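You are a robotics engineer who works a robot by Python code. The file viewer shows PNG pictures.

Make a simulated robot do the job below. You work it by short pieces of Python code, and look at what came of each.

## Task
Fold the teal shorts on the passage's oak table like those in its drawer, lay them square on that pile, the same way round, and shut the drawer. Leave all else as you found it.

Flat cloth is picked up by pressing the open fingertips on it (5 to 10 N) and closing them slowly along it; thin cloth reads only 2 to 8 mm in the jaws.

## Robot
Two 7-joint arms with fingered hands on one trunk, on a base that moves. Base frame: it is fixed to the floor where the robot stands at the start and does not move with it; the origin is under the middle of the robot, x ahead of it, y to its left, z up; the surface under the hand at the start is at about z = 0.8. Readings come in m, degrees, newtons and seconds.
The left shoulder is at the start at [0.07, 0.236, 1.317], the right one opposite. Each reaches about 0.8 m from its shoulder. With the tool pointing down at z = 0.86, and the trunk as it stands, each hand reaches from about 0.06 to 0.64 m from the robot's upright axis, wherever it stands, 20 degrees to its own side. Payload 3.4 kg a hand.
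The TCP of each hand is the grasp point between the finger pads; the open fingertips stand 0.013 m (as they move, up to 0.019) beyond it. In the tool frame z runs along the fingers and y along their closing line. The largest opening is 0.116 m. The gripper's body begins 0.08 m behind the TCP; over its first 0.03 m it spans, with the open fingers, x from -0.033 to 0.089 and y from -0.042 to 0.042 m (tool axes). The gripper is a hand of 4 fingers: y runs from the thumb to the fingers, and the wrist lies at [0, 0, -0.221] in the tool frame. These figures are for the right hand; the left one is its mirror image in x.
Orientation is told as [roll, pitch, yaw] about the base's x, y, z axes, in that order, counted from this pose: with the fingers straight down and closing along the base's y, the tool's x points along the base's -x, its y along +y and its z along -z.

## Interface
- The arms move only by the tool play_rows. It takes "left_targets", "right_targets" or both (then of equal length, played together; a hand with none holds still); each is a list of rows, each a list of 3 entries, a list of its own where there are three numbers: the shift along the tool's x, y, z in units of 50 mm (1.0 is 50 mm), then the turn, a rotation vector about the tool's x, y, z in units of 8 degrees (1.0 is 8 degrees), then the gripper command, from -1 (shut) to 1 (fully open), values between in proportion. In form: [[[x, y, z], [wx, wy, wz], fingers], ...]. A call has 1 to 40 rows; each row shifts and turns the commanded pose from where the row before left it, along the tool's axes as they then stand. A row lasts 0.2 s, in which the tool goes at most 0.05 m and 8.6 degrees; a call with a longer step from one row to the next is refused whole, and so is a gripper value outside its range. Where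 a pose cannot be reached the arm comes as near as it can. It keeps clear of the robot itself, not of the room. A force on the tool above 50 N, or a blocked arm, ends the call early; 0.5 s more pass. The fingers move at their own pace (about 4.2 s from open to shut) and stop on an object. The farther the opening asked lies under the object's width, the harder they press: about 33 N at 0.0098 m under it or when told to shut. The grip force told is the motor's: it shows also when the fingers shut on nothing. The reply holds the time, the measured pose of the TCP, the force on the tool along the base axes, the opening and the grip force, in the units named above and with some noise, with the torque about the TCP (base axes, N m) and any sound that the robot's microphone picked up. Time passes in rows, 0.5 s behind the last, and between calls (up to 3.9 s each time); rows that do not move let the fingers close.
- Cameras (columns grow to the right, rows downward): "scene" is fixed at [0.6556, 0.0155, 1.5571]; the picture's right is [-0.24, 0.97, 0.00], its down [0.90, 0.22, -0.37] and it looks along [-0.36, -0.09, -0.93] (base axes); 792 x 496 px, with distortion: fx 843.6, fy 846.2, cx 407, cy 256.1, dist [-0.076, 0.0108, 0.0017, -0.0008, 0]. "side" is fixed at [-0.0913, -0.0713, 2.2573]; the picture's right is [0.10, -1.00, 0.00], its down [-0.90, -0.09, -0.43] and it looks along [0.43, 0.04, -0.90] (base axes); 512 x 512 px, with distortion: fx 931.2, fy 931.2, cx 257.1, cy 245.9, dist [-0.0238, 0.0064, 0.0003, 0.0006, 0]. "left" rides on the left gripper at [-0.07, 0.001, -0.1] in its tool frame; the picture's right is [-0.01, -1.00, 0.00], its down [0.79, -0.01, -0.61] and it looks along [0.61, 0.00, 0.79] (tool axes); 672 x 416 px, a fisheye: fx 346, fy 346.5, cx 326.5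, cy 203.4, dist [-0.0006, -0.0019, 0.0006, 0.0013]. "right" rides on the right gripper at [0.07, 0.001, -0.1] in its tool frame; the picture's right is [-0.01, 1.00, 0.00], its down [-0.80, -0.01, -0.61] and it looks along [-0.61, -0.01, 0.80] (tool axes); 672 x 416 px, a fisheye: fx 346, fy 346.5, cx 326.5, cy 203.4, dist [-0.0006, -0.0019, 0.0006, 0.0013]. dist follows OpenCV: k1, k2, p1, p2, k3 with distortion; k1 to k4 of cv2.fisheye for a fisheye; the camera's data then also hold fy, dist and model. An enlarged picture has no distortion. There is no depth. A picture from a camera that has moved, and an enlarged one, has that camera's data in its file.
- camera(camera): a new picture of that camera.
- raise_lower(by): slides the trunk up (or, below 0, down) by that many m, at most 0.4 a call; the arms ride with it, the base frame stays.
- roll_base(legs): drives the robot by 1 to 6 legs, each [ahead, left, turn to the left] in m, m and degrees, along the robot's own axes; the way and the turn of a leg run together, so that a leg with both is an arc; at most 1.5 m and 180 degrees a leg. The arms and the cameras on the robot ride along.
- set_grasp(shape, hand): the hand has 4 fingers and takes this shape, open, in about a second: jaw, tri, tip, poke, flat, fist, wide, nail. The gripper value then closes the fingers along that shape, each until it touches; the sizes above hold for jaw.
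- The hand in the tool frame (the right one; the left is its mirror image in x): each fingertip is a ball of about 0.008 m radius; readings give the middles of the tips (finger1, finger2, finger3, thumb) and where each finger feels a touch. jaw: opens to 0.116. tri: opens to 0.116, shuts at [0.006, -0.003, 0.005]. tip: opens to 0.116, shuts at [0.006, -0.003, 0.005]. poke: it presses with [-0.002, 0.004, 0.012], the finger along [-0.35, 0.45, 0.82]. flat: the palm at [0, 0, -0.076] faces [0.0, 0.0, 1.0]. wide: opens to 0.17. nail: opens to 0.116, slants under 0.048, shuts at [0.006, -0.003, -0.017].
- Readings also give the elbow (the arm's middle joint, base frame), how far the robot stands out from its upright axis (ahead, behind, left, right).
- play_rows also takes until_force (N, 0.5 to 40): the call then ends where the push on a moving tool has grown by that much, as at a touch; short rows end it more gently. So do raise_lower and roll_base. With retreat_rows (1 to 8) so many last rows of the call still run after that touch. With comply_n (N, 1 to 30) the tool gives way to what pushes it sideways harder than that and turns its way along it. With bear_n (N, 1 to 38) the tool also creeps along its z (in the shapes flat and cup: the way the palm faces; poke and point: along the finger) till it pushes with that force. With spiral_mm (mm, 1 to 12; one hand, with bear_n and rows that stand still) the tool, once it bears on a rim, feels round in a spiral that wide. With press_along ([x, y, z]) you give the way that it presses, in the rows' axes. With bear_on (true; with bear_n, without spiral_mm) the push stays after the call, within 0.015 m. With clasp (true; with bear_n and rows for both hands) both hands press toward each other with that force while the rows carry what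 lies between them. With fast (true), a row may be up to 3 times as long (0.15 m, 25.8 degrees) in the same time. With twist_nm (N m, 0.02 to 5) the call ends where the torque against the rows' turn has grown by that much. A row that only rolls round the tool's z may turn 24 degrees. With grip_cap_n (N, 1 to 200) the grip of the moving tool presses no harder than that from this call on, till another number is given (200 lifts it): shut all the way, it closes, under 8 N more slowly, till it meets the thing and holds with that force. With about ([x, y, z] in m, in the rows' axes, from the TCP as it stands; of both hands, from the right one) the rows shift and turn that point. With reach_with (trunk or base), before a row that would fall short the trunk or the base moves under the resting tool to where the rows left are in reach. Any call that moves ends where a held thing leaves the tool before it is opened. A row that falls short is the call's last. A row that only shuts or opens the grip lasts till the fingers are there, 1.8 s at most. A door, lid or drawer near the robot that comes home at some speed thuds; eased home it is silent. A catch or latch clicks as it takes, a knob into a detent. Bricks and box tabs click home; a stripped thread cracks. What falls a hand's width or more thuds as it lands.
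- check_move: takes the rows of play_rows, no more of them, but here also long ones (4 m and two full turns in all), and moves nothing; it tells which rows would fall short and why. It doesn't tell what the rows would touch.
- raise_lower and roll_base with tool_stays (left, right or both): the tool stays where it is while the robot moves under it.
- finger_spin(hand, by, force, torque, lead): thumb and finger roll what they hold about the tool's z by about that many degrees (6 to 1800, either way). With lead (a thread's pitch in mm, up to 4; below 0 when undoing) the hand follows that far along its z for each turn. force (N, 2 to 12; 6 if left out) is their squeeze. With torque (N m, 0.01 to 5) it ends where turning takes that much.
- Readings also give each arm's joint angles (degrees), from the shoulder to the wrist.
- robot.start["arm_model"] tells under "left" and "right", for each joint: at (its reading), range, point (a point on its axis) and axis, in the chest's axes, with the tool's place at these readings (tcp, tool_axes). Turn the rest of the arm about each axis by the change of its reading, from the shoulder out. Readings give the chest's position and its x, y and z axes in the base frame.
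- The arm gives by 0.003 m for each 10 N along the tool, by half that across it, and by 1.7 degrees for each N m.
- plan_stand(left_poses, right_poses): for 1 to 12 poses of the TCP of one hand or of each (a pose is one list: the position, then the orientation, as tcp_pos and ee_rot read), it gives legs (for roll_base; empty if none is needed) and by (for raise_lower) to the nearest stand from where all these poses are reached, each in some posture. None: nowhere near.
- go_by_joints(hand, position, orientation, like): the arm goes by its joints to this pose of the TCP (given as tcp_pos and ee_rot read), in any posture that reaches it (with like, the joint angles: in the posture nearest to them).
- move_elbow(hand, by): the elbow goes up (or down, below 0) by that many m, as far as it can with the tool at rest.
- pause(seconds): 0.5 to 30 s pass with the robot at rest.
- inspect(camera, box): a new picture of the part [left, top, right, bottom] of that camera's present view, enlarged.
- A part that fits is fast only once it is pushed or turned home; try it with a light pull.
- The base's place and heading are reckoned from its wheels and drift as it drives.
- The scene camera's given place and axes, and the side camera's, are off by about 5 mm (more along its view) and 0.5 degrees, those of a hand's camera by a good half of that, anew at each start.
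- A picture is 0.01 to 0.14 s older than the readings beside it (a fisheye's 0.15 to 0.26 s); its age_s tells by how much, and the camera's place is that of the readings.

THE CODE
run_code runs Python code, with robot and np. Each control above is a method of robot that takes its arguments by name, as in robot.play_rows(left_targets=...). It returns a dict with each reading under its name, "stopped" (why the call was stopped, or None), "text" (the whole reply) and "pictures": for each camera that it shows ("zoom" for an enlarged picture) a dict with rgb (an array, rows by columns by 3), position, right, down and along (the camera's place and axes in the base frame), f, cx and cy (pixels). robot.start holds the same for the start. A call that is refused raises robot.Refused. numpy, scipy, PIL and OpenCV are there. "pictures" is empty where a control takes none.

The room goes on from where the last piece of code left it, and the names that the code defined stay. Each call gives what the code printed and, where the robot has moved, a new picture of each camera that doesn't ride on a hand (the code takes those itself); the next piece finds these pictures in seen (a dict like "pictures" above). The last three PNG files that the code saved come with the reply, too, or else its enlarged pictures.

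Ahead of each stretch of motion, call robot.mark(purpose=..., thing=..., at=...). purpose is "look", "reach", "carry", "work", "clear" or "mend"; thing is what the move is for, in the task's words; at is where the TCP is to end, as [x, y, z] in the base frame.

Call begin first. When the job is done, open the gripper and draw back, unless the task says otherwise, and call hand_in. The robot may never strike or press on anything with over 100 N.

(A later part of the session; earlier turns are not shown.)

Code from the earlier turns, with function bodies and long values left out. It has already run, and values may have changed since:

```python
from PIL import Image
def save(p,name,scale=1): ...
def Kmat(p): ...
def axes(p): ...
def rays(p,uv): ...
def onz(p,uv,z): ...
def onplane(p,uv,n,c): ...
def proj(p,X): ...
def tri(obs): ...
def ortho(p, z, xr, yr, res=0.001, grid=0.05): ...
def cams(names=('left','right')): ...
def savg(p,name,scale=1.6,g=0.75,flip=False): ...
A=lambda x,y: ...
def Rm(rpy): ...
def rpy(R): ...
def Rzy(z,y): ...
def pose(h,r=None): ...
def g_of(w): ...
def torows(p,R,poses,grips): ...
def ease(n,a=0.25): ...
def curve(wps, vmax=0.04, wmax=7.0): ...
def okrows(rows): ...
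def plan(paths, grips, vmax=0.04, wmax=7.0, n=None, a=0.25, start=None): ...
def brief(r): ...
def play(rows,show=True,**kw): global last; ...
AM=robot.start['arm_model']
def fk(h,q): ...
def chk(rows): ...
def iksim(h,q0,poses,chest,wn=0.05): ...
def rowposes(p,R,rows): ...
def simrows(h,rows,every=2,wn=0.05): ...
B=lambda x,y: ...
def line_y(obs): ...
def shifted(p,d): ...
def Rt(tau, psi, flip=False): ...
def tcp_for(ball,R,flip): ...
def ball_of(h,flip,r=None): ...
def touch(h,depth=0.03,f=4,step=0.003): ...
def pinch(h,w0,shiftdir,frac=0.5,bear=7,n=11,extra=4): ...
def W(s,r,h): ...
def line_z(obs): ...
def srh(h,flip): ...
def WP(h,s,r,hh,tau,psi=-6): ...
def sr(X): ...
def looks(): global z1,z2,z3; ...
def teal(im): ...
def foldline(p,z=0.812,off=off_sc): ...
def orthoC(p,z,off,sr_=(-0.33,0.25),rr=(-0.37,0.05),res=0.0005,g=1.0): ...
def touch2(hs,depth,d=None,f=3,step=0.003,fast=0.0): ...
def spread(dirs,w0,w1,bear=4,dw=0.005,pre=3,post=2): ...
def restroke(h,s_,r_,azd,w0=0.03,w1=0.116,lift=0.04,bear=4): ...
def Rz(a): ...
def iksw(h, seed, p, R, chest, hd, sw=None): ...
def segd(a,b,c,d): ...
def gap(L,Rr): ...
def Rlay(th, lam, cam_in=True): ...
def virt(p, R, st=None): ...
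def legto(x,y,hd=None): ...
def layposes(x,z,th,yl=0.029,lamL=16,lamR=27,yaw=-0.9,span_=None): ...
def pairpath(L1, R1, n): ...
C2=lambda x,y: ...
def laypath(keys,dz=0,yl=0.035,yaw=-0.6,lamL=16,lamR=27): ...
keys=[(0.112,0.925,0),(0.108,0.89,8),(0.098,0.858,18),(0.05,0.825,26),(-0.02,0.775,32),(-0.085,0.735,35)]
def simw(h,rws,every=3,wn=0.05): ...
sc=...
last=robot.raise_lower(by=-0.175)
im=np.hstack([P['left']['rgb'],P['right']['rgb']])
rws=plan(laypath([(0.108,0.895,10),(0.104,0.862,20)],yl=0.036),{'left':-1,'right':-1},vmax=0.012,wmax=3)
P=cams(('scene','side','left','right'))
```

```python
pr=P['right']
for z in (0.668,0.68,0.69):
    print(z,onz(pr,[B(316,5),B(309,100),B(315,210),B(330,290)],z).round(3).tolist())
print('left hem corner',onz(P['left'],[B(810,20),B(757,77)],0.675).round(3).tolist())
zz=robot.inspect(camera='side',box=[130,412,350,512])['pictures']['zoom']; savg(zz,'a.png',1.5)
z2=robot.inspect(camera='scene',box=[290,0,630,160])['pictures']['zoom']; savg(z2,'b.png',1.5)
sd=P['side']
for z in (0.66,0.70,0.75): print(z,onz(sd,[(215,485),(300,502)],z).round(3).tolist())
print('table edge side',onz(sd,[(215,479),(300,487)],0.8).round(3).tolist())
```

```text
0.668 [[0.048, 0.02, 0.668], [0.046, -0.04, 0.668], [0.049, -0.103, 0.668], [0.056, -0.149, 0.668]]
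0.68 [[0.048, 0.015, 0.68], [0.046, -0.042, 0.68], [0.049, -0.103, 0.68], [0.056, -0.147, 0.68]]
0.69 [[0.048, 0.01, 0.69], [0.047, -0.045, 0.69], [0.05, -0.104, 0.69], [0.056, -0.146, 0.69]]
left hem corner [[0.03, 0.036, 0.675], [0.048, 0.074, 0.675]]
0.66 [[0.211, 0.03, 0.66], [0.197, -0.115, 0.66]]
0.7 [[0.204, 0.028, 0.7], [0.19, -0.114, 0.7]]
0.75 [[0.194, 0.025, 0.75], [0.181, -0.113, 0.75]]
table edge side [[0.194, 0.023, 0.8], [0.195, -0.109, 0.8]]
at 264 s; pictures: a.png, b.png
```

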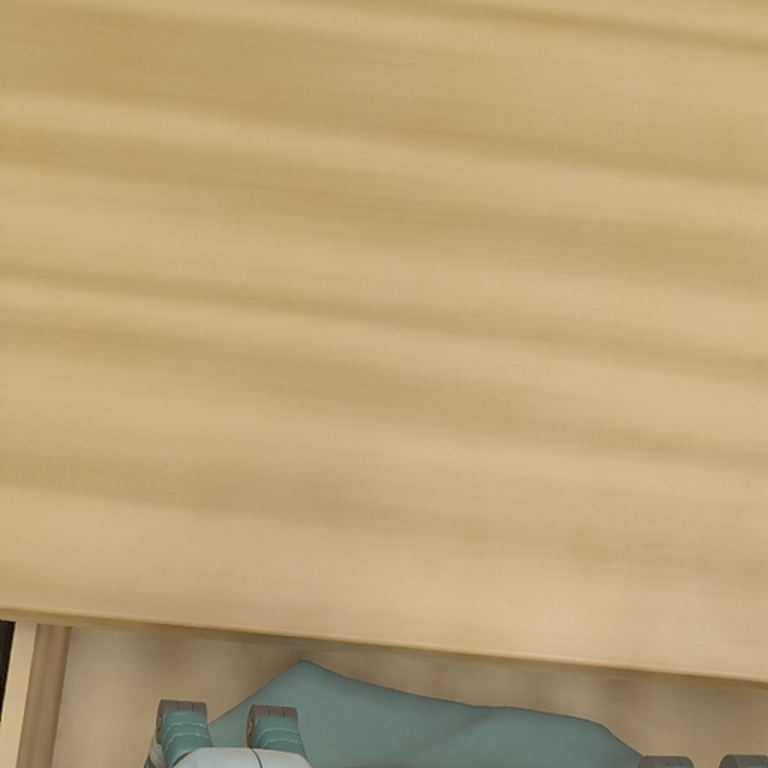

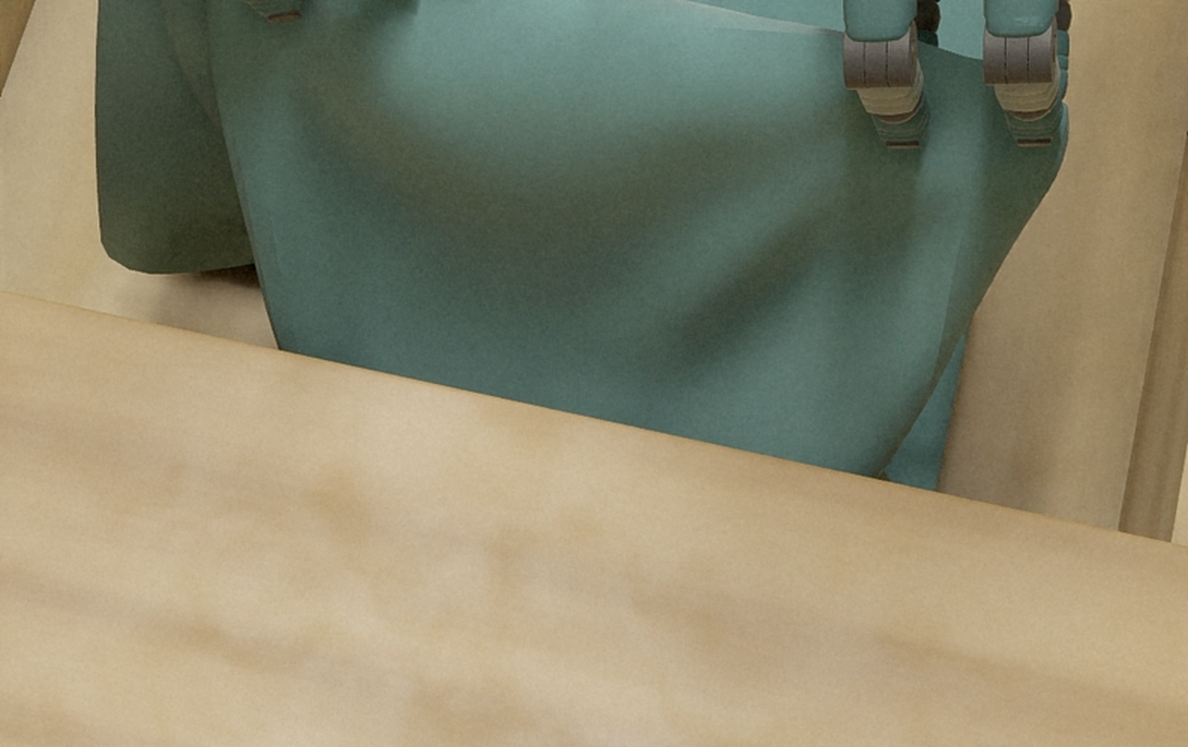

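```python
rws=plan(laypath([(0.136,0.866,24)],yl=0.037),{'left':-1,'right':-1},vmax=0.009,wmax=3)
print(len(rws['left_targets']),chk(rws))
play(rws)
print(ball_of('left',True),ball_of('right',True))
P=cams(('scene','side','left','right'))
savg(P['scene'],'a.png',1.6); savg(P['left'],'b.png',1.6); savg(P['right'],'c.png',1.6)
```

```text
5 every row is in reach
left p [0.1322, 0.0537, 0.8748] rot [24.9, 14.5, -83.8] F [0.1, -0.5, -0.9] w 0.0132 gf 32.6 elbow [-0.183, 0.2, 1.099] q [53.2, 4.4, -65.6, 61.8, 19.9, -84.2, 51.5]
right p [0.1286, -0.133, 0.878] rot [26.6, 24.6, -78.9] F [-2.0, -0.5, -0.4] w 0.0114 gf 33.0 elbow [-0.152, -0.419, 1.201] q [79.2, 39.2, -109.6, 82.8, -94.6, 27.2, -136.5]
t 265.8 stopped None base [-0.4665, -0.0453, 3.2] out [0.64, 0.26, 0.31, 0.46] chest [-0.462, -0.048, 1.2535]
  > left joints allow a turn about the tool's z of: [240.0, -140.0]
  > right joints allow a turn about the tool's z of: [310.0, -30.0]
[0.1362 0.0368 0.8657] [ 0.1338 -0.1477  0.866 ]
at 266 s; pictures: scene, side, a.png, b.png, c.png
```

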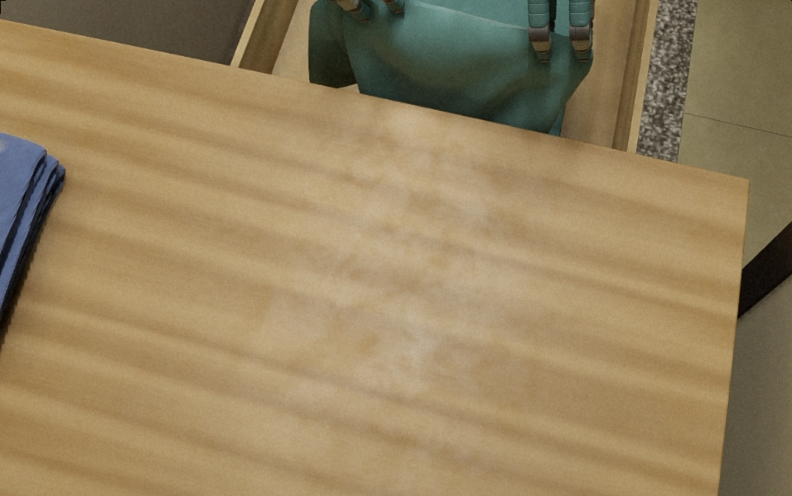

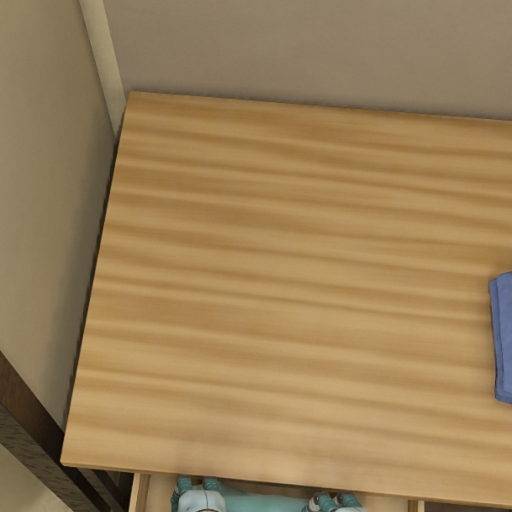

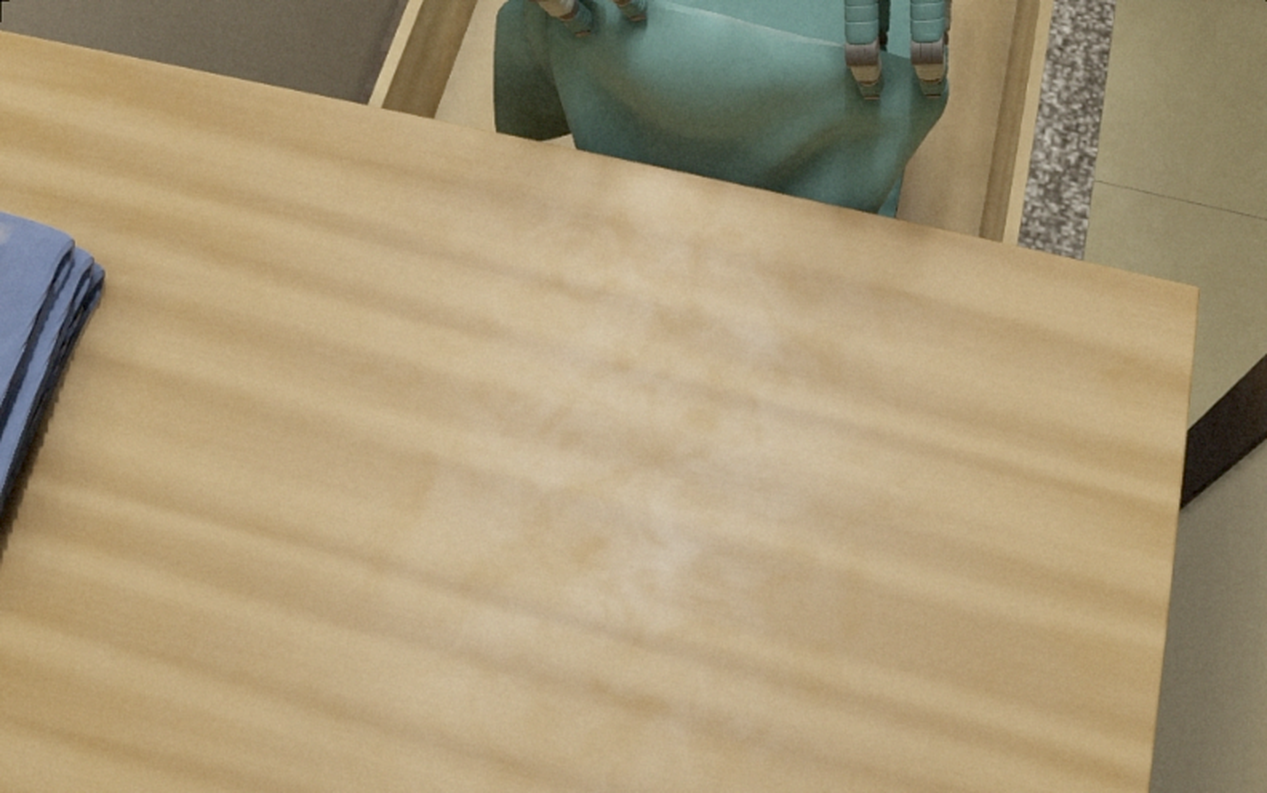

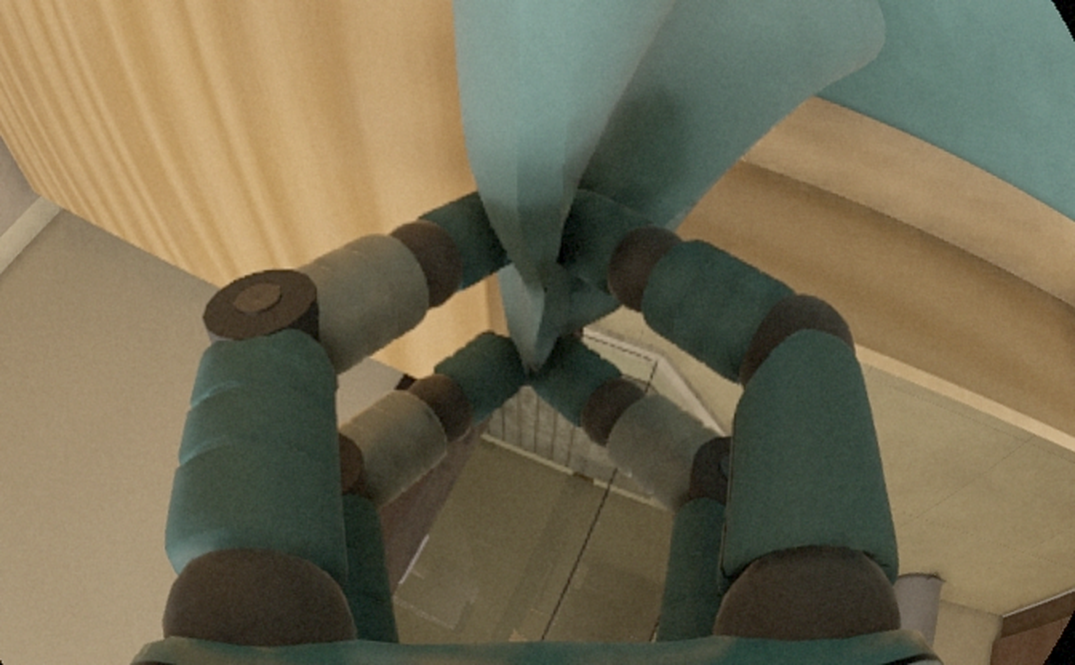

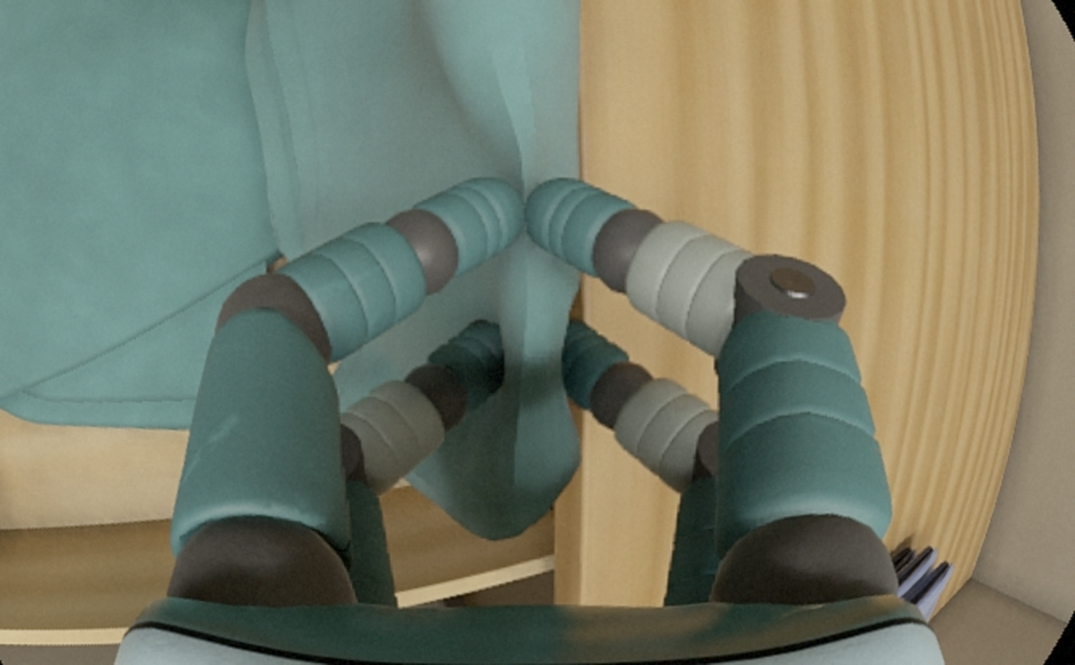

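```python
pr=P['right']
for z in (0.668,0.69,0.71):
    print(z,onz(pr,[B(248,5),B(247,80),B(258,180),B(272,250),B(335,368),B(405,478)],z).round(3).tolist())
    print('  left hem corner',onz(P['left'],[B(880,10),B(882,45),B(817,97)],z).round(3).tolist())
    print('  scene hem',onz(P['scene'],[B(497,130),B(540,140),B(570,134)],z).round(3).tolist())
zz=robot.inspect(camera='side',box=[130,412,380,512])['pictures']['zoom']; savg(zz,'a.png',1.3)
z2=robot.inspect(camera='right',box=[100,0,400,330])['pictures']['zoom']; savg(z2,'b.png',1.3)
z3=robot.inspect(camera='left',box=[280,0,620,240])['pictures']['zoom']; savg(z3,'c.png',1.3)
```

```text
0.668 [[0.053, 0.021, 0.668], [0.055, -0.026, 0.668], [0.062, -0.084, 0.668], [0.068, -0.123, 0.668], [0.1, -0.194, 0.668], [0.136, -0.271, 0.668]]
  left hem corner [[0.045, 0.021, 0.668], [0.038, 0.037, 0.668], [0.061, 0.077, 0.668]]
  scene hem [[0.119, -0.241, 0.668], [0.12, -0.206, 0.668], [0.109, -0.185, 0.668]]
0.69 [[0.054, 0.012, 0.69], [0.057, -0.032, 0.69], [0.063, -0.086, 0.69], [0.069, -0.123, 0.69], [0.098, -0.189, 0.69], [0.132, -0.26, 0.69]]
  left hem corner [[0.049, 0.015, 0.69], [0.043, 0.031, 0.69], [0.064, 0.068, 0.69]]
  scene hem [[0.133, -0.234, 0.69], [0.133, -0.2, 0.69], [0.123, -0.18, 0.69]]
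0.71 [[0.056, 0.003, 0.71], [0.058, -0.037, 0.71], [0.064, -0.088, 0.71], [0.07, -0.122, 0.71], [0.097, -0.184, 0.71], [0.129, -0.25, 0.71]]
  left hem corner [[0.053, 0.011, 0.71], [0.048, 0.025, 0.71], [0.067, 0.059, 0.71]]
  scene hem [[0.145, -0.229, 0.71], [0.145, -0.195, 0.71], [0.135, -0.175, 0.71]]
at 266 s; pictures: a.png, b.png, c.png
```

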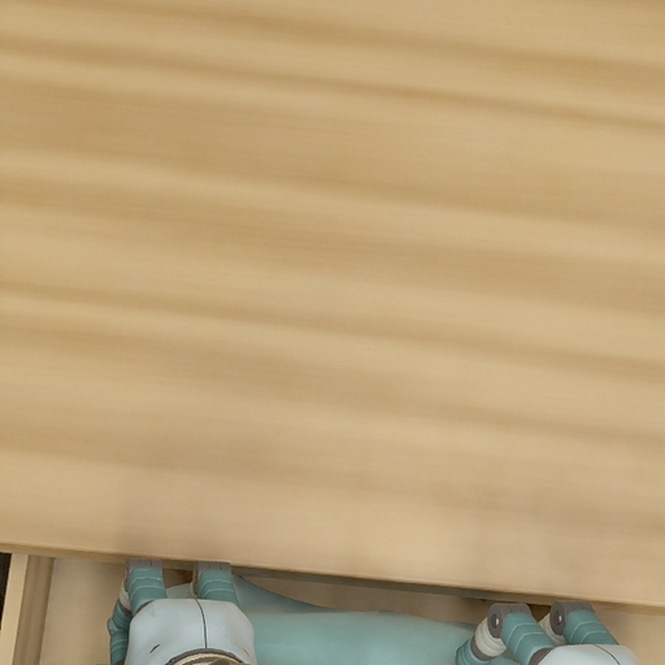

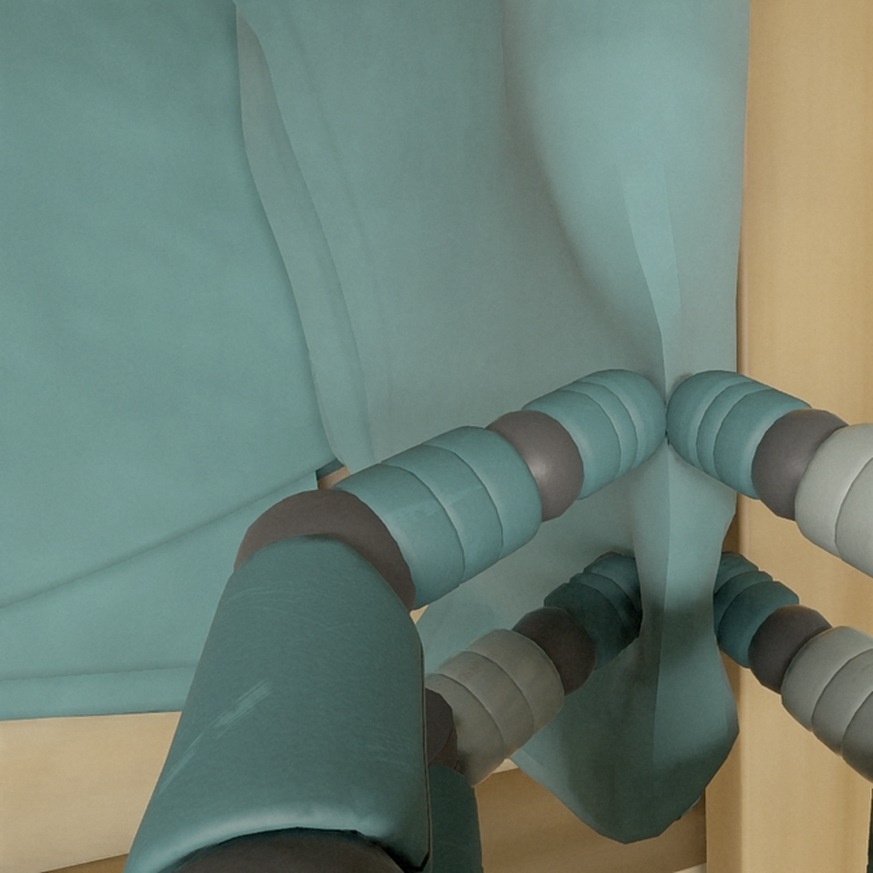

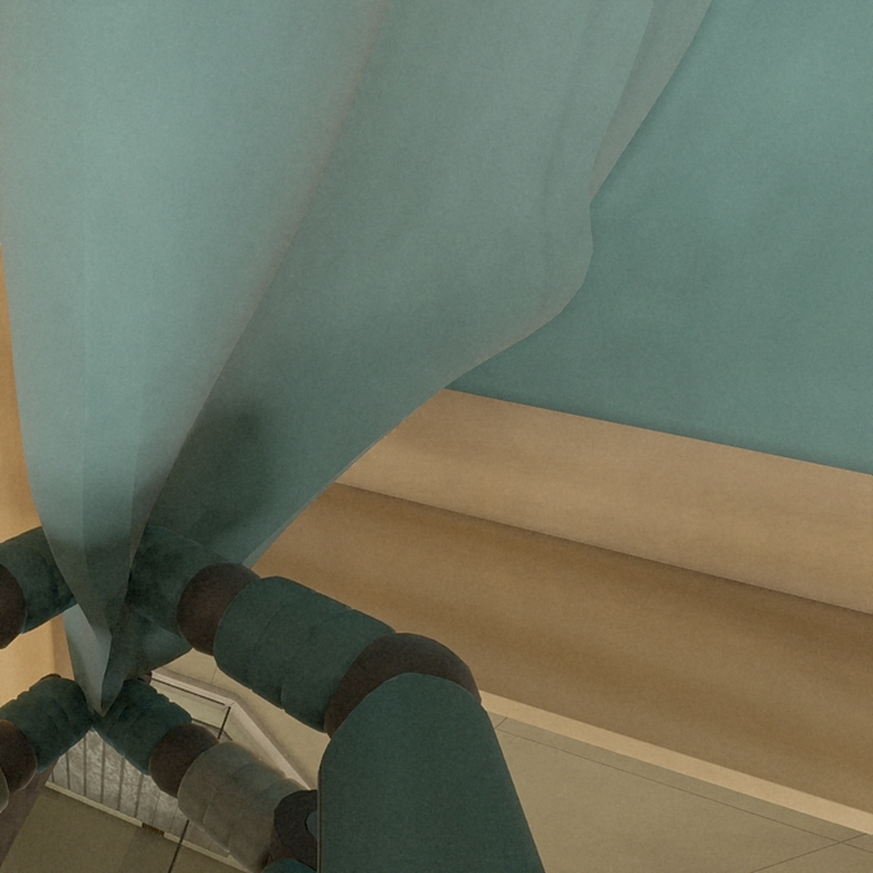

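```python
sc,sd=P['scene'],P['side']
print('waist left corner t=247',tri([(sc,(252,219)),(sd,(348,420))]))
print('t=241 waist loop',tri([(sc,(345,403)),(sd,(302,287))]))
for z in (0.72,0.735,0.75,0.765):
    print(z,'hem at t=261',(onz(sc,[B(512,58),B(560,88),B(612,95)],z)+[-0.012,0.011,0]).round(3).tolist())
z2=robot.inspect(camera='scene',box=[290,0,630,160])['pictures']['zoom']; savg(z2,'b.png',1.5,0.6)
zz=robot.inspect(camera='side',box=[170,452,290,512])['pictures']['zoom']; savg(zz,'a.png',1.3,0.6)
```

```text
waist left corner t=247 (array([ 0.3342, -0.2067,  0.7373]), [0.0264, 0.0264])
t=241 waist loop (array([ 0.5218, -0.0804,  0.8145]), [0.0059, 0.0059])
0.72 hem at t=261 [[0.075, -0.222, 0.72], [0.093, -0.18, 0.72], [0.089, -0.141, 0.72]]
0.735 hem at t=261 [[0.085, -0.217, 0.735], [0.102, -0.176, 0.735], [0.099, -0.138, 0.735]]
0.75 hem at t=261 [[0.096, -0.213, 0.75], [0.112, -0.172, 0.75], [0.109, -0.135, 0.75]]
0.765 hem at t=261 [[0.106, -0.208, 0.765], [0.122, -0.169, 0.765], [0.119, -0.132, 0.765]]
at 266 s; pictures: b.png, a.png
```

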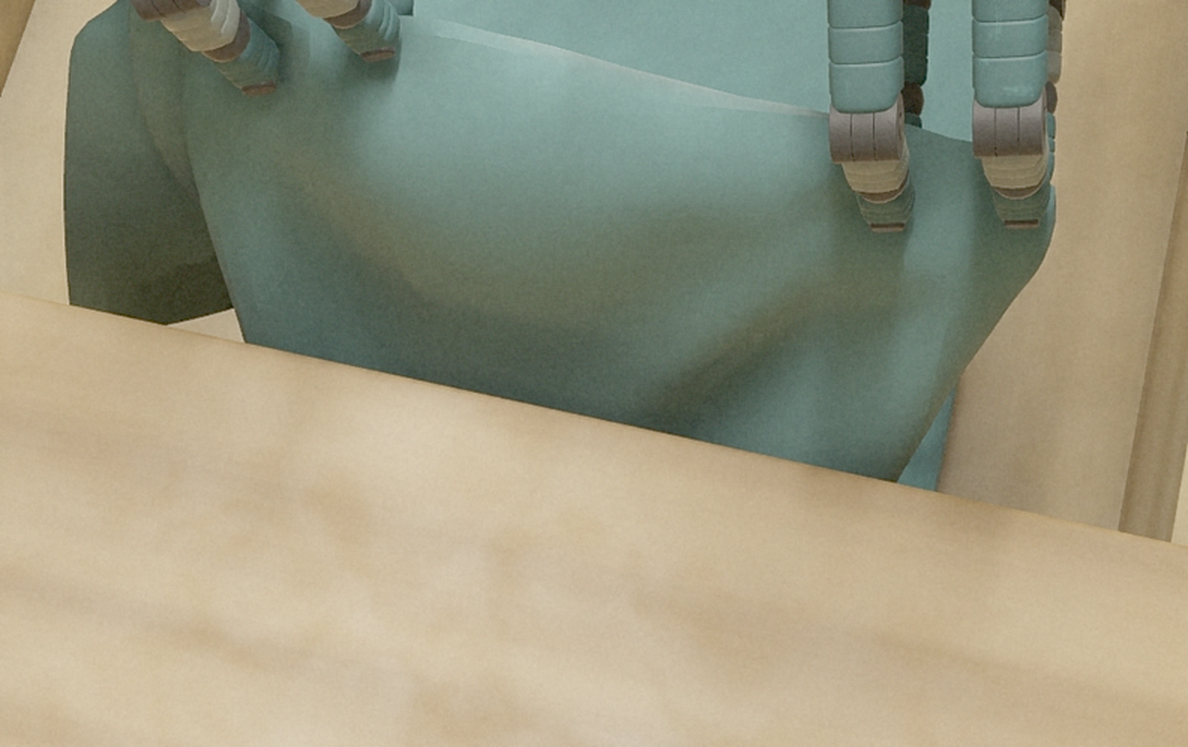

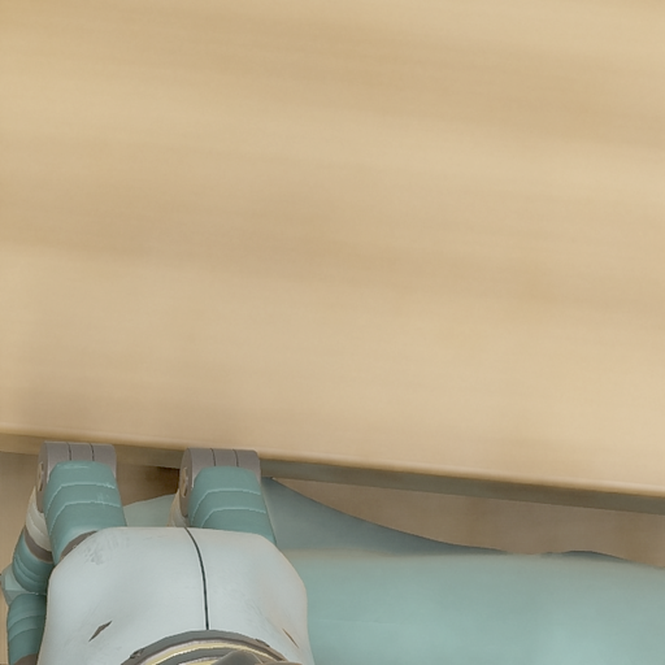

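```python
rws=plan(laypath([(0.115,0.853,24),(0.06,0.833,27),(0.0,0.803,30)],yl=0.037),{'left':-1,'right':-1},vmax=0.014,wmax=3)
print(len(rws['left_targets']),chk(rws))
play(rws)
print(ball_of('left',True),ball_of('right',True))
P=cams(('scene','side','left','right'))
z2=robot.inspect(camera='scene',box=[290,0,630,160])['pictures']['zoom']; savg(z2,'a.png',1.3,0.7)
zz=robot.inspect(camera='side',box=[130,412,380,512])['pictures']['zoom']; savg(zz,'b.png',1.3,0.7)
im=np.hstack([P['left']['rgb'],P['right']['rgb']]); Image.fromarray(np.clip((im/255.)**0.75*255,0,255).astype(np.uint8)).save('c.png')
```

```text
13 every row is in reach
left p [-0.0052, 0.0543, 0.8124] rot [30.6, 14.2, -82.6] F [2.4, -1.0, -0.8] w 0.0132 gf 33.3 elbow [-0.249, 0.263, 1.042] q [36.4, 18.9, -76.6, 93.2, 6.4, -90.1, 71.6]
right p [-0.0084, -0.1331, 0.8141] rot [32.8, 23.0, -76.3] F [-1.7, -0.3, -0.4] w 0.0114 gf 33.3 elbow [-0.22, -0.47, 1.141] q [55.2, 52.4, -101.1, 108.3, -158.9, 30.1, -92.5]
t 269.3 stopped None base [-0.4665, -0.0453, 3.2] out [0.5, 0.26, 0.36, 0.5] chest [-0.4634, -0.048, 1.2537]
  > left joints allow a turn about the tool's z of: [290.0, -140.0]
  > right joints allow a turn about the tool's z of: [350.0, -90.0]
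[-0.0004  0.0374  0.8036] [-0.002  -0.1479  0.8028]
at 269 s; pictures: scene, side, a.png, b.png, c.png
```

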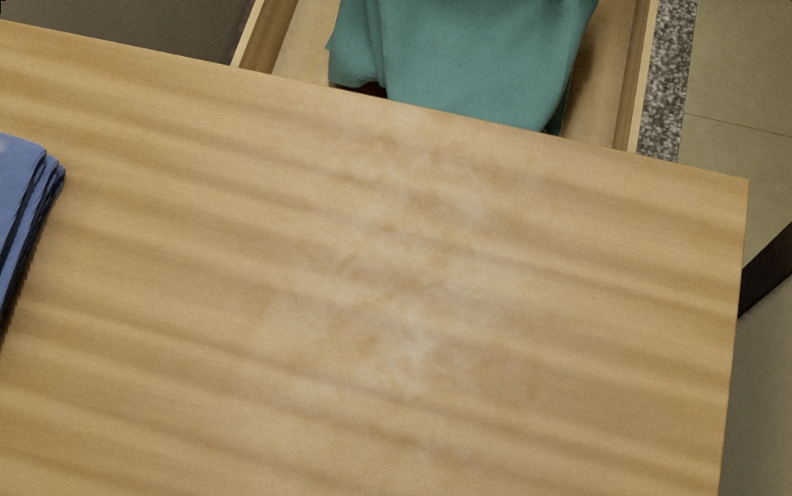

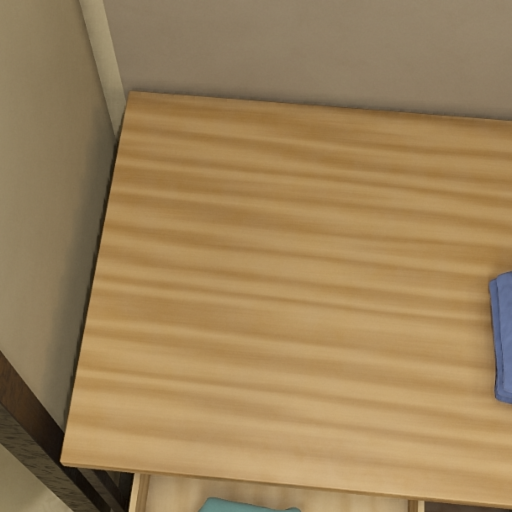

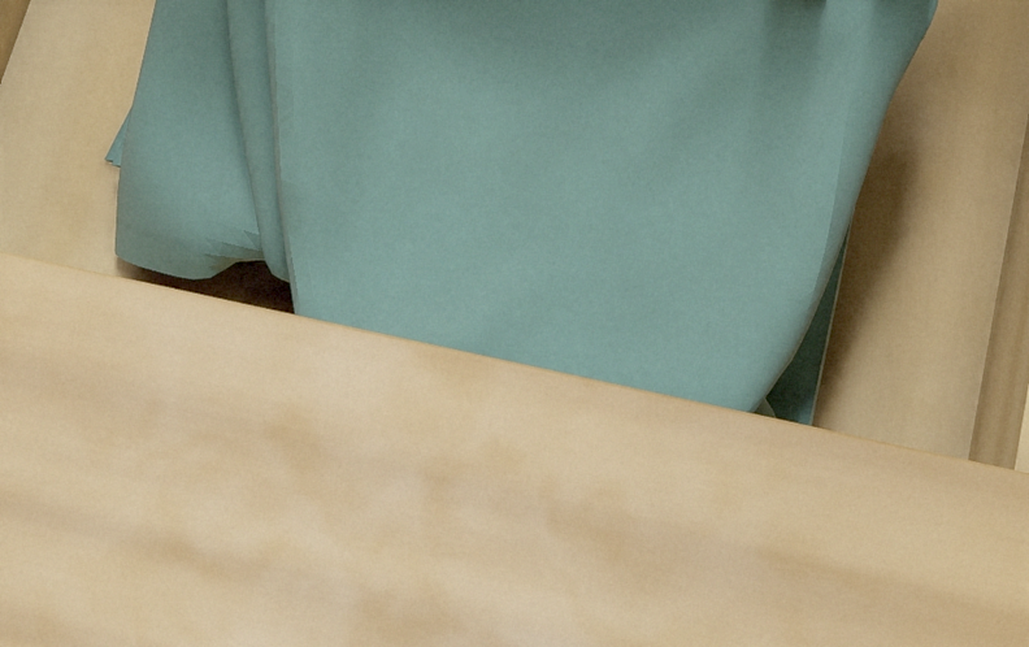

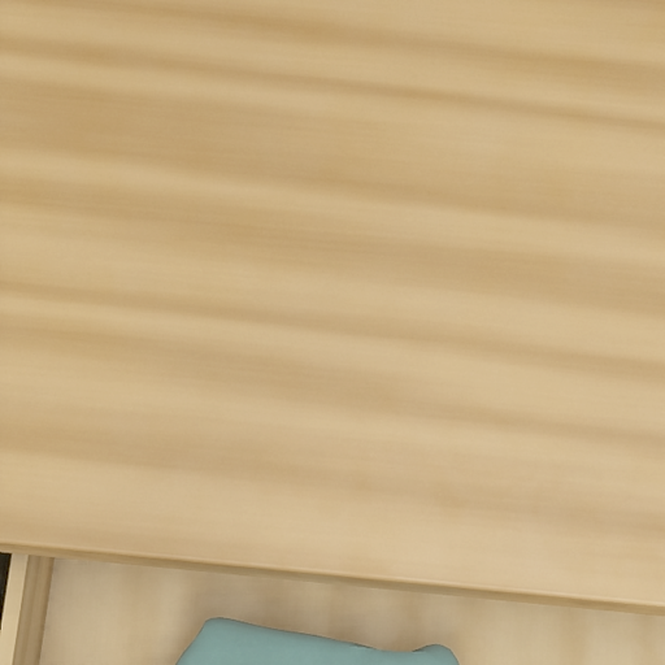

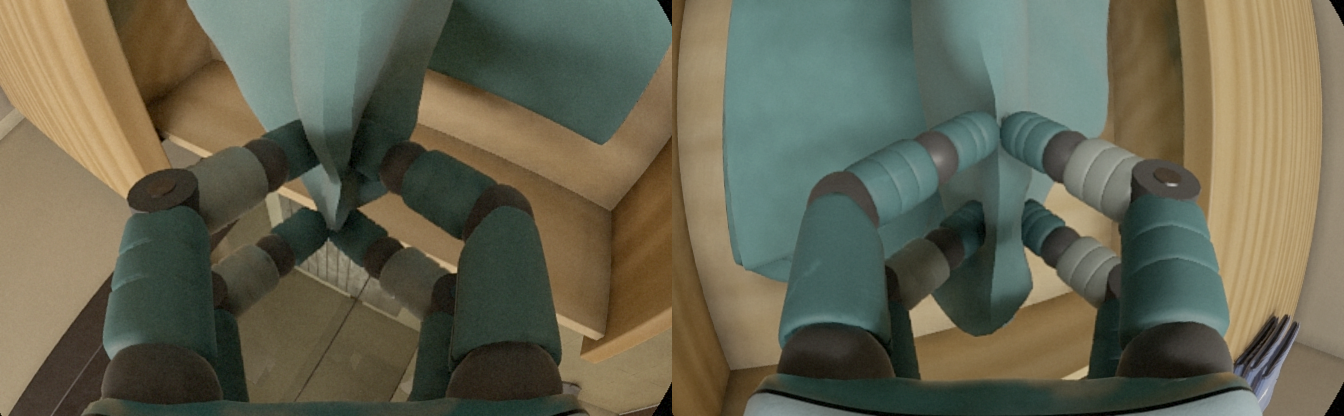

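```python
rws=plan(laypath([(-0.062,0.785,32)],yl=0.037),{'left':-1,'right':-1},vmax=0.012,wmax=3)
print(len(rws['left_targets']),chk(rws))
play(rws)
print(ball_of('left',True),ball_of('right',True))
def look3():
    global P
    P=cams(('scene','side','left','right'))
    z2=robot.inspect(camera='scene',box=[290,0,630,160])['pictures']['zoom']; savg(z2,'a.png',1.0,0.7)
    savg(P['left'],'b.png',1.6); savg(P['right'],'c.png',1.6)
look3()
```

```text
7 every row is in reach
left p [-0.0669, 0.0539, 0.7926] rot [33.3, 13.2, -82.0] F [1.5, -0.8, -1.8] w 0.0132 gf 33.4 elbow [-0.28, 0.28, 1.027] q [29.8, 22.9, -81.8, 101.5, -1.9, -91.9, 79.4]
right p [-0.071, -0.1329, 0.7958] rot [35.2, 22.6, -75.2] F [-1.7, -0.6, 0.1] w 0.0114 gf 33.1 elbow [-0.353, -0.466, 1.054] q [0.6, 47.8, -49.6, 115.3, -163.8, 37.9, -123.6]
t 271.4 stopped None base [-0.4665, -0.0453, 3.2] out [0.44, 0.26, 0.38, 0.5] chest [-0.4641, -0.048, 1.2532]
  > left joints allow a turn about the tool's z of: [300.0, -130.0]
  > right joints allow a turn about the tool's z of: [170.0, -50.0]
[-0.0617  0.0369  0.7842] [-0.0641 -0.1476  0.7847]
at 271 s; pictures: scene, side, a.png, b.png, c.png
```

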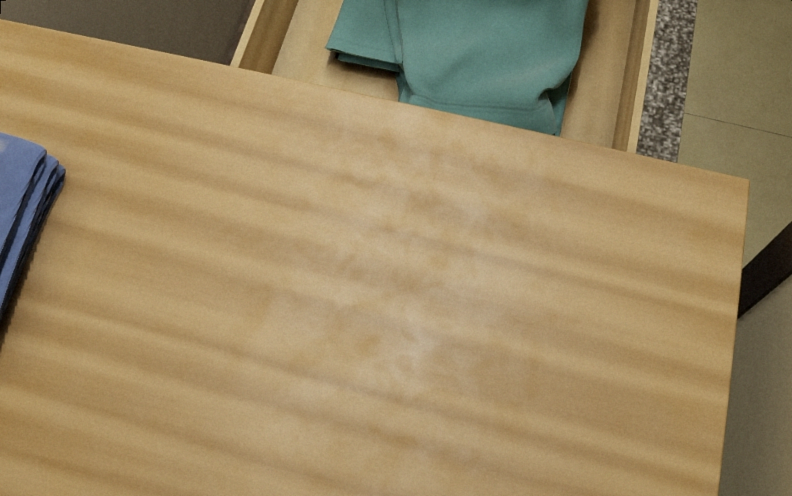

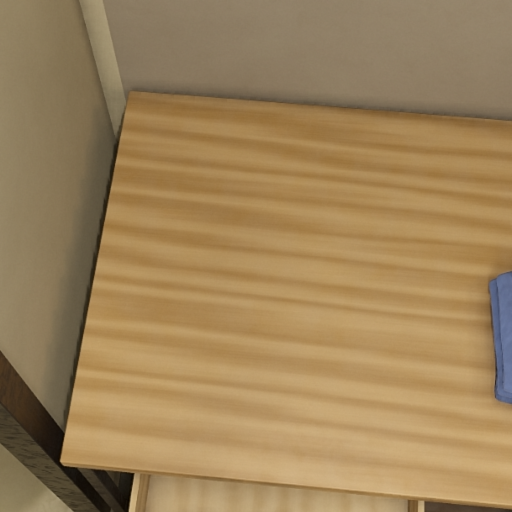

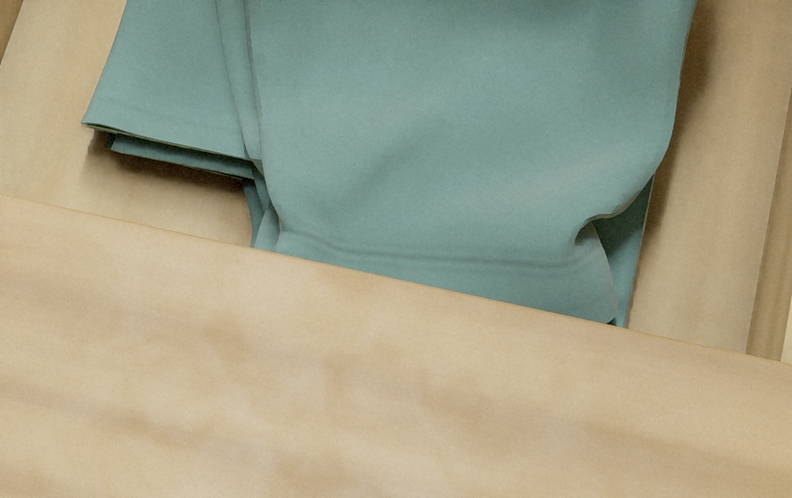

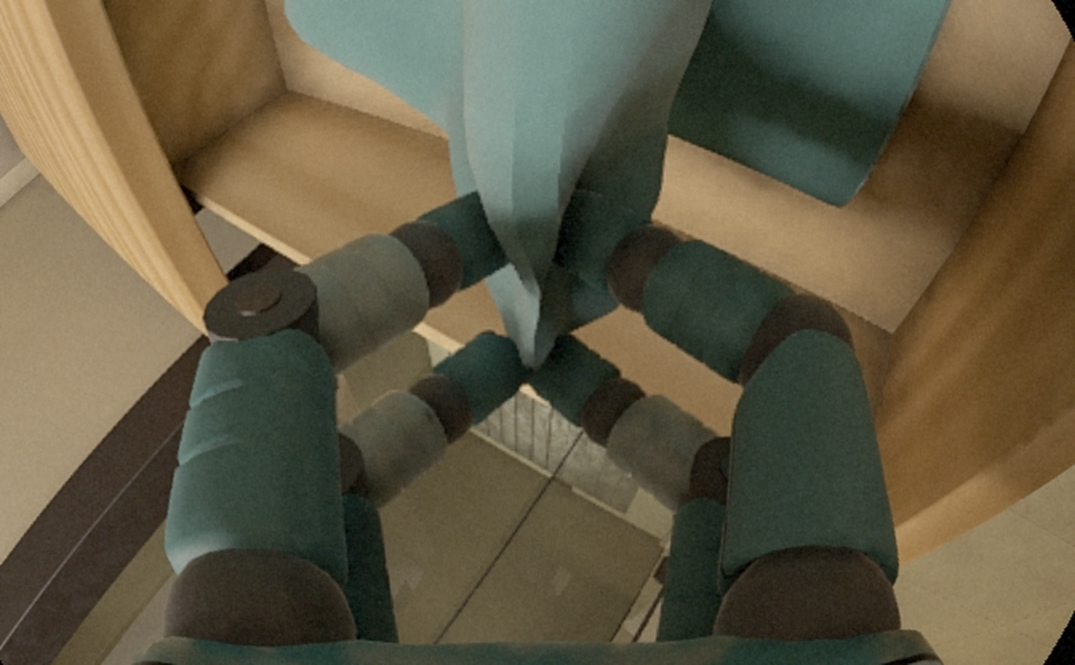

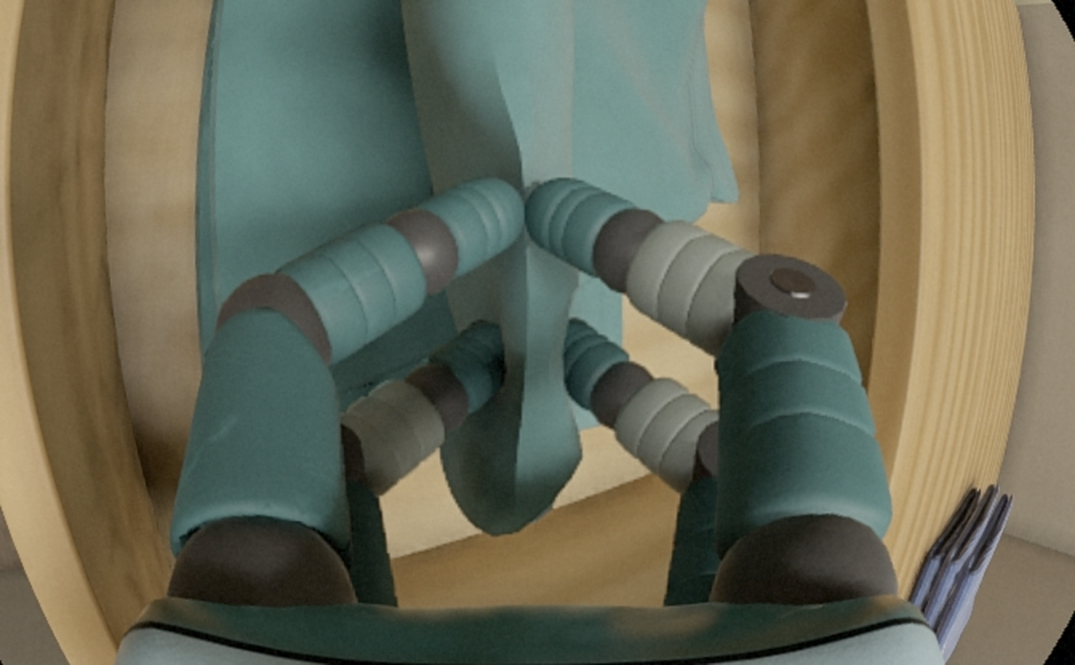

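```python
z2=robot.inspect(camera='right',box=[340,0,520,200])['pictures']['zoom']; savg(z2,'a.png',1.2,0.8)
z3=robot.inspect(camera='left',box=[140,0,340,140])['pictures']['zoom']; savg(z3,'b.png',1.2,0.8)
pr=P['right']; sc=P['scene']
for z in (0.66,0.675):
    print(z,'right cam waist',onz(pr,[B(705,3),B(708,100),B(738,200),B(712,203),B(622,330),B(600,425)],z).round(3).tolist())
    print(z,'left cam waist',onz(P['left'],[B(285,5),B(292,30),B(370,85),B(445,135)],z).round(3).tolist())
im1=ortho(pr,0.67,(-0.2,0.22),(-0.30,0.15),0.0007); im2=ortho(sc,0.67,(-0.2+0.012,0.22+0.012),(-0.30-0.011,0.15-0.011),0.0007,grid=0)
Image.fromarray(np.hstack([im1,im2])).save('c.png')
```

```text
0.66 right cam waist [[0.165, 0.044, 0.66], [0.161, -0.03, 0.66], [0.193, -0.096, 0.66], [0.163, -0.1, 0.66], [0.081, -0.177, 0.66], [0.065, -0.233, 0.66]]
0.66 left cam waist [[0.191, 0.062, 0.66], [0.19, 0.08, 0.66], [0.123, 0.108, 0.66], [0.068, 0.127, 0.66]]
0.675 right cam waist [[0.146, 0.033, 0.675], [0.142, -0.035, 0.675], [0.172, -0.098, 0.675], [0.144, -0.101, 0.675], [0.067, -0.173, 0.675], [0.053, -0.225, 0.675]]
0.675 left cam waist [[0.168, 0.054, 0.675], [0.167, 0.07, 0.675], [0.106, 0.097, 0.675], [0.055, 0.114, 0.675]]
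at 271 s; pictures: a.png, b.png, c.png
```

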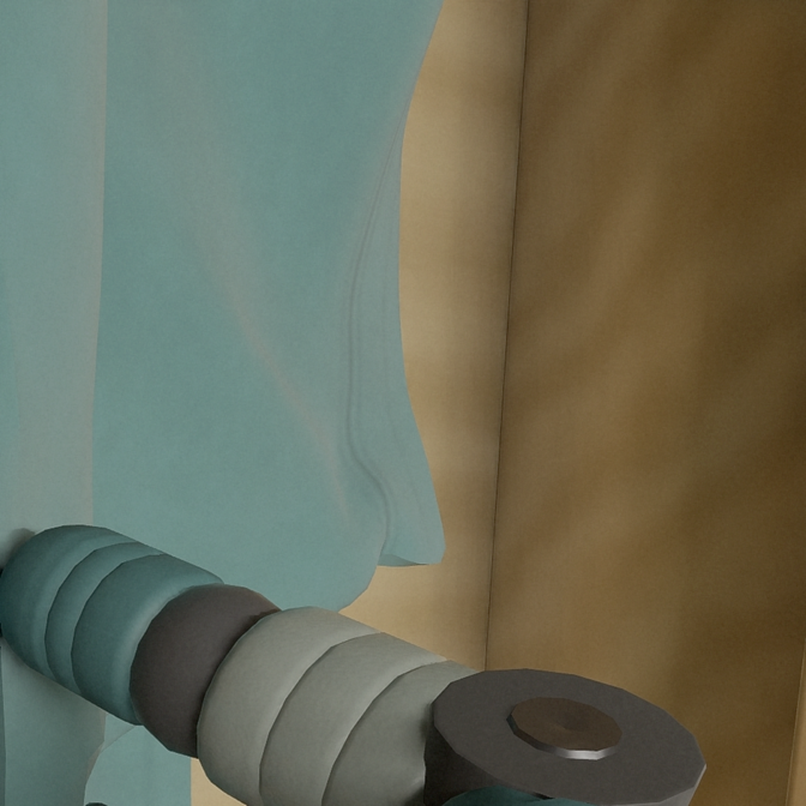

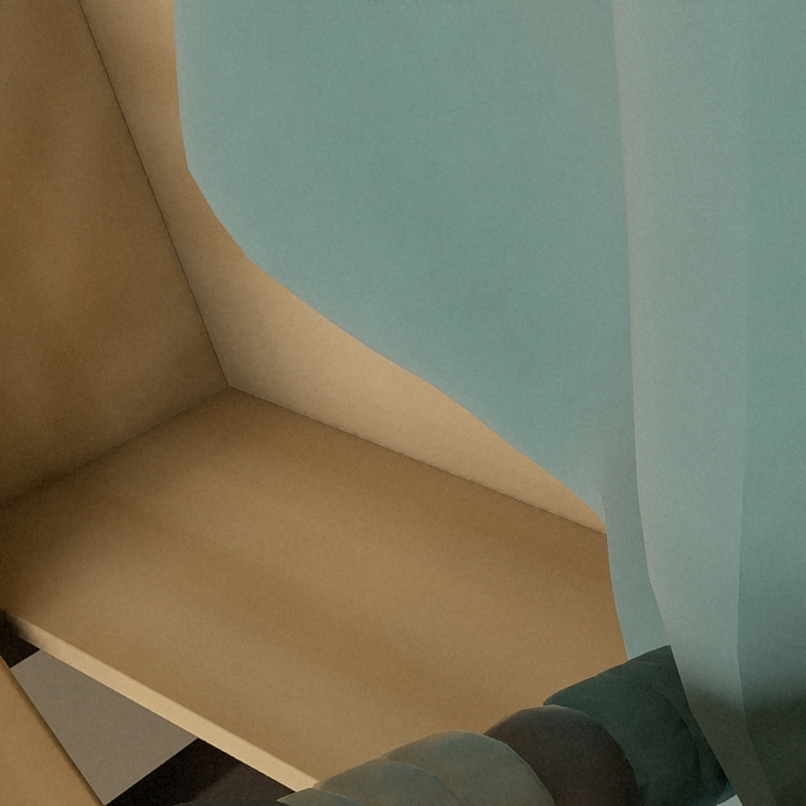

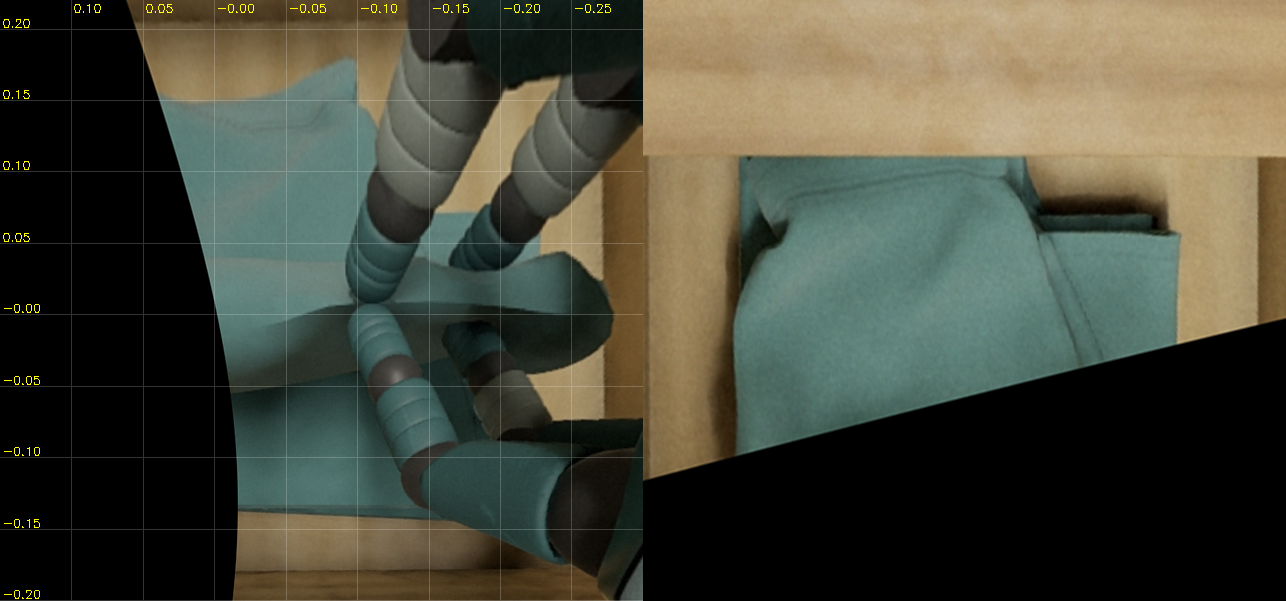

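```python
def handpts(p,R,w=0.0):
    pts=[]
    for zz_,hy,hx in [(0.005,0.016+w/2,0.028),(-0.02,0.04+w/2,0.03),(-0.05,0.056+w/3,0.03),(-0.08,0.045,0.033),(-0.123,0.045,0.04),(-0.16,0.045,0.045),(-0.22,0.05,0.05)]:
        for sx in (-1,0,1):
            for sy in (-1,1): pts.append([sx*hx,sy*hy,zz_])
    pts=np.array(pts); n=6
    dense=[pts[i*n:(i+1)*n]*(1-t)+pts[(i+1)*n:(i+2)*n]*t for i in range(6) for t in np.linspace(0,1,6)]
    return np.vstack(dense)@R.T+p
def clear(p,R,w=0.0):
    X=handpts(p,R,w)
    d1=np.hypot(np.maximum(0,np.maximum(X[:,0]+0.187,-0.209-X[:,0])),np.maximum(0,X[:,2]-0.767))
    d2=np.hypot(np.maximum(0,X[:,1]+0.275),np.maximum(0,X[:,2]-0.757))
    d3=np.hypot(np.maximum(0,0.155-X[:,1]),np.maximum(0,X[:,2]-0.757))
    d4=np.hypot(np.maximum(0,0.187-X[:,0]),np.maximum(0,X[:,2]-0.802))
    return [round(float(v),3) for v in (d1.min(),d2.min(),d3.min(),d4.min(),X[:,2].min())]
print('front top inner edge',onz(pr,[B(12,100),B(22,330),B(60,520)],0.765).round(3).tolist())
for x,z,th in [(-0.088,0.735,33),(-0.092,0.725,30),(-0.095,0.72,26),(-0.098,0.715,22)]:
    a,b=layposes(x,z,th,yl=0.037,yaw=-0.8)
    rws=plan({'left':[a],'right':[b]},{'left':-1,'right':-1},vmax=0.012,wmax=3)
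    print(x,z,th,clear(*a,0.025),clear(*b,0.025),chk(rws))
```

```text
front top inner edge [[-0.185, -0.078, 0.765], [-0.184, -0.13, 0.765], [-0.186, -0.177, 0.765]]
-0.088 0.735 33 [0.009, 0.254, 0.072, 0.243, 0.717] [0.004, 0.066, 0.26, 0.243, 0.716] every row is in reach
-0.092 0.725 30 [0.007, 0.253, 0.072, 0.244, 0.709] [0.001, 0.063, 0.26, 0.245, 0.707] every row is in reach
-0.095 0.72 26 [0.006, 0.255, 0.072, 0.244, 0.705] [0.001, 0.064, 0.26, 0.245, 0.704] every row is in reach
-0.098 0.715 22 [0.005, 0.256, 0.072, 0.244, 0.702] [0.0, 0.064, 0.26, 0.245, 0.701] every row is in reach
at 271 s; pictures: scene, side
```

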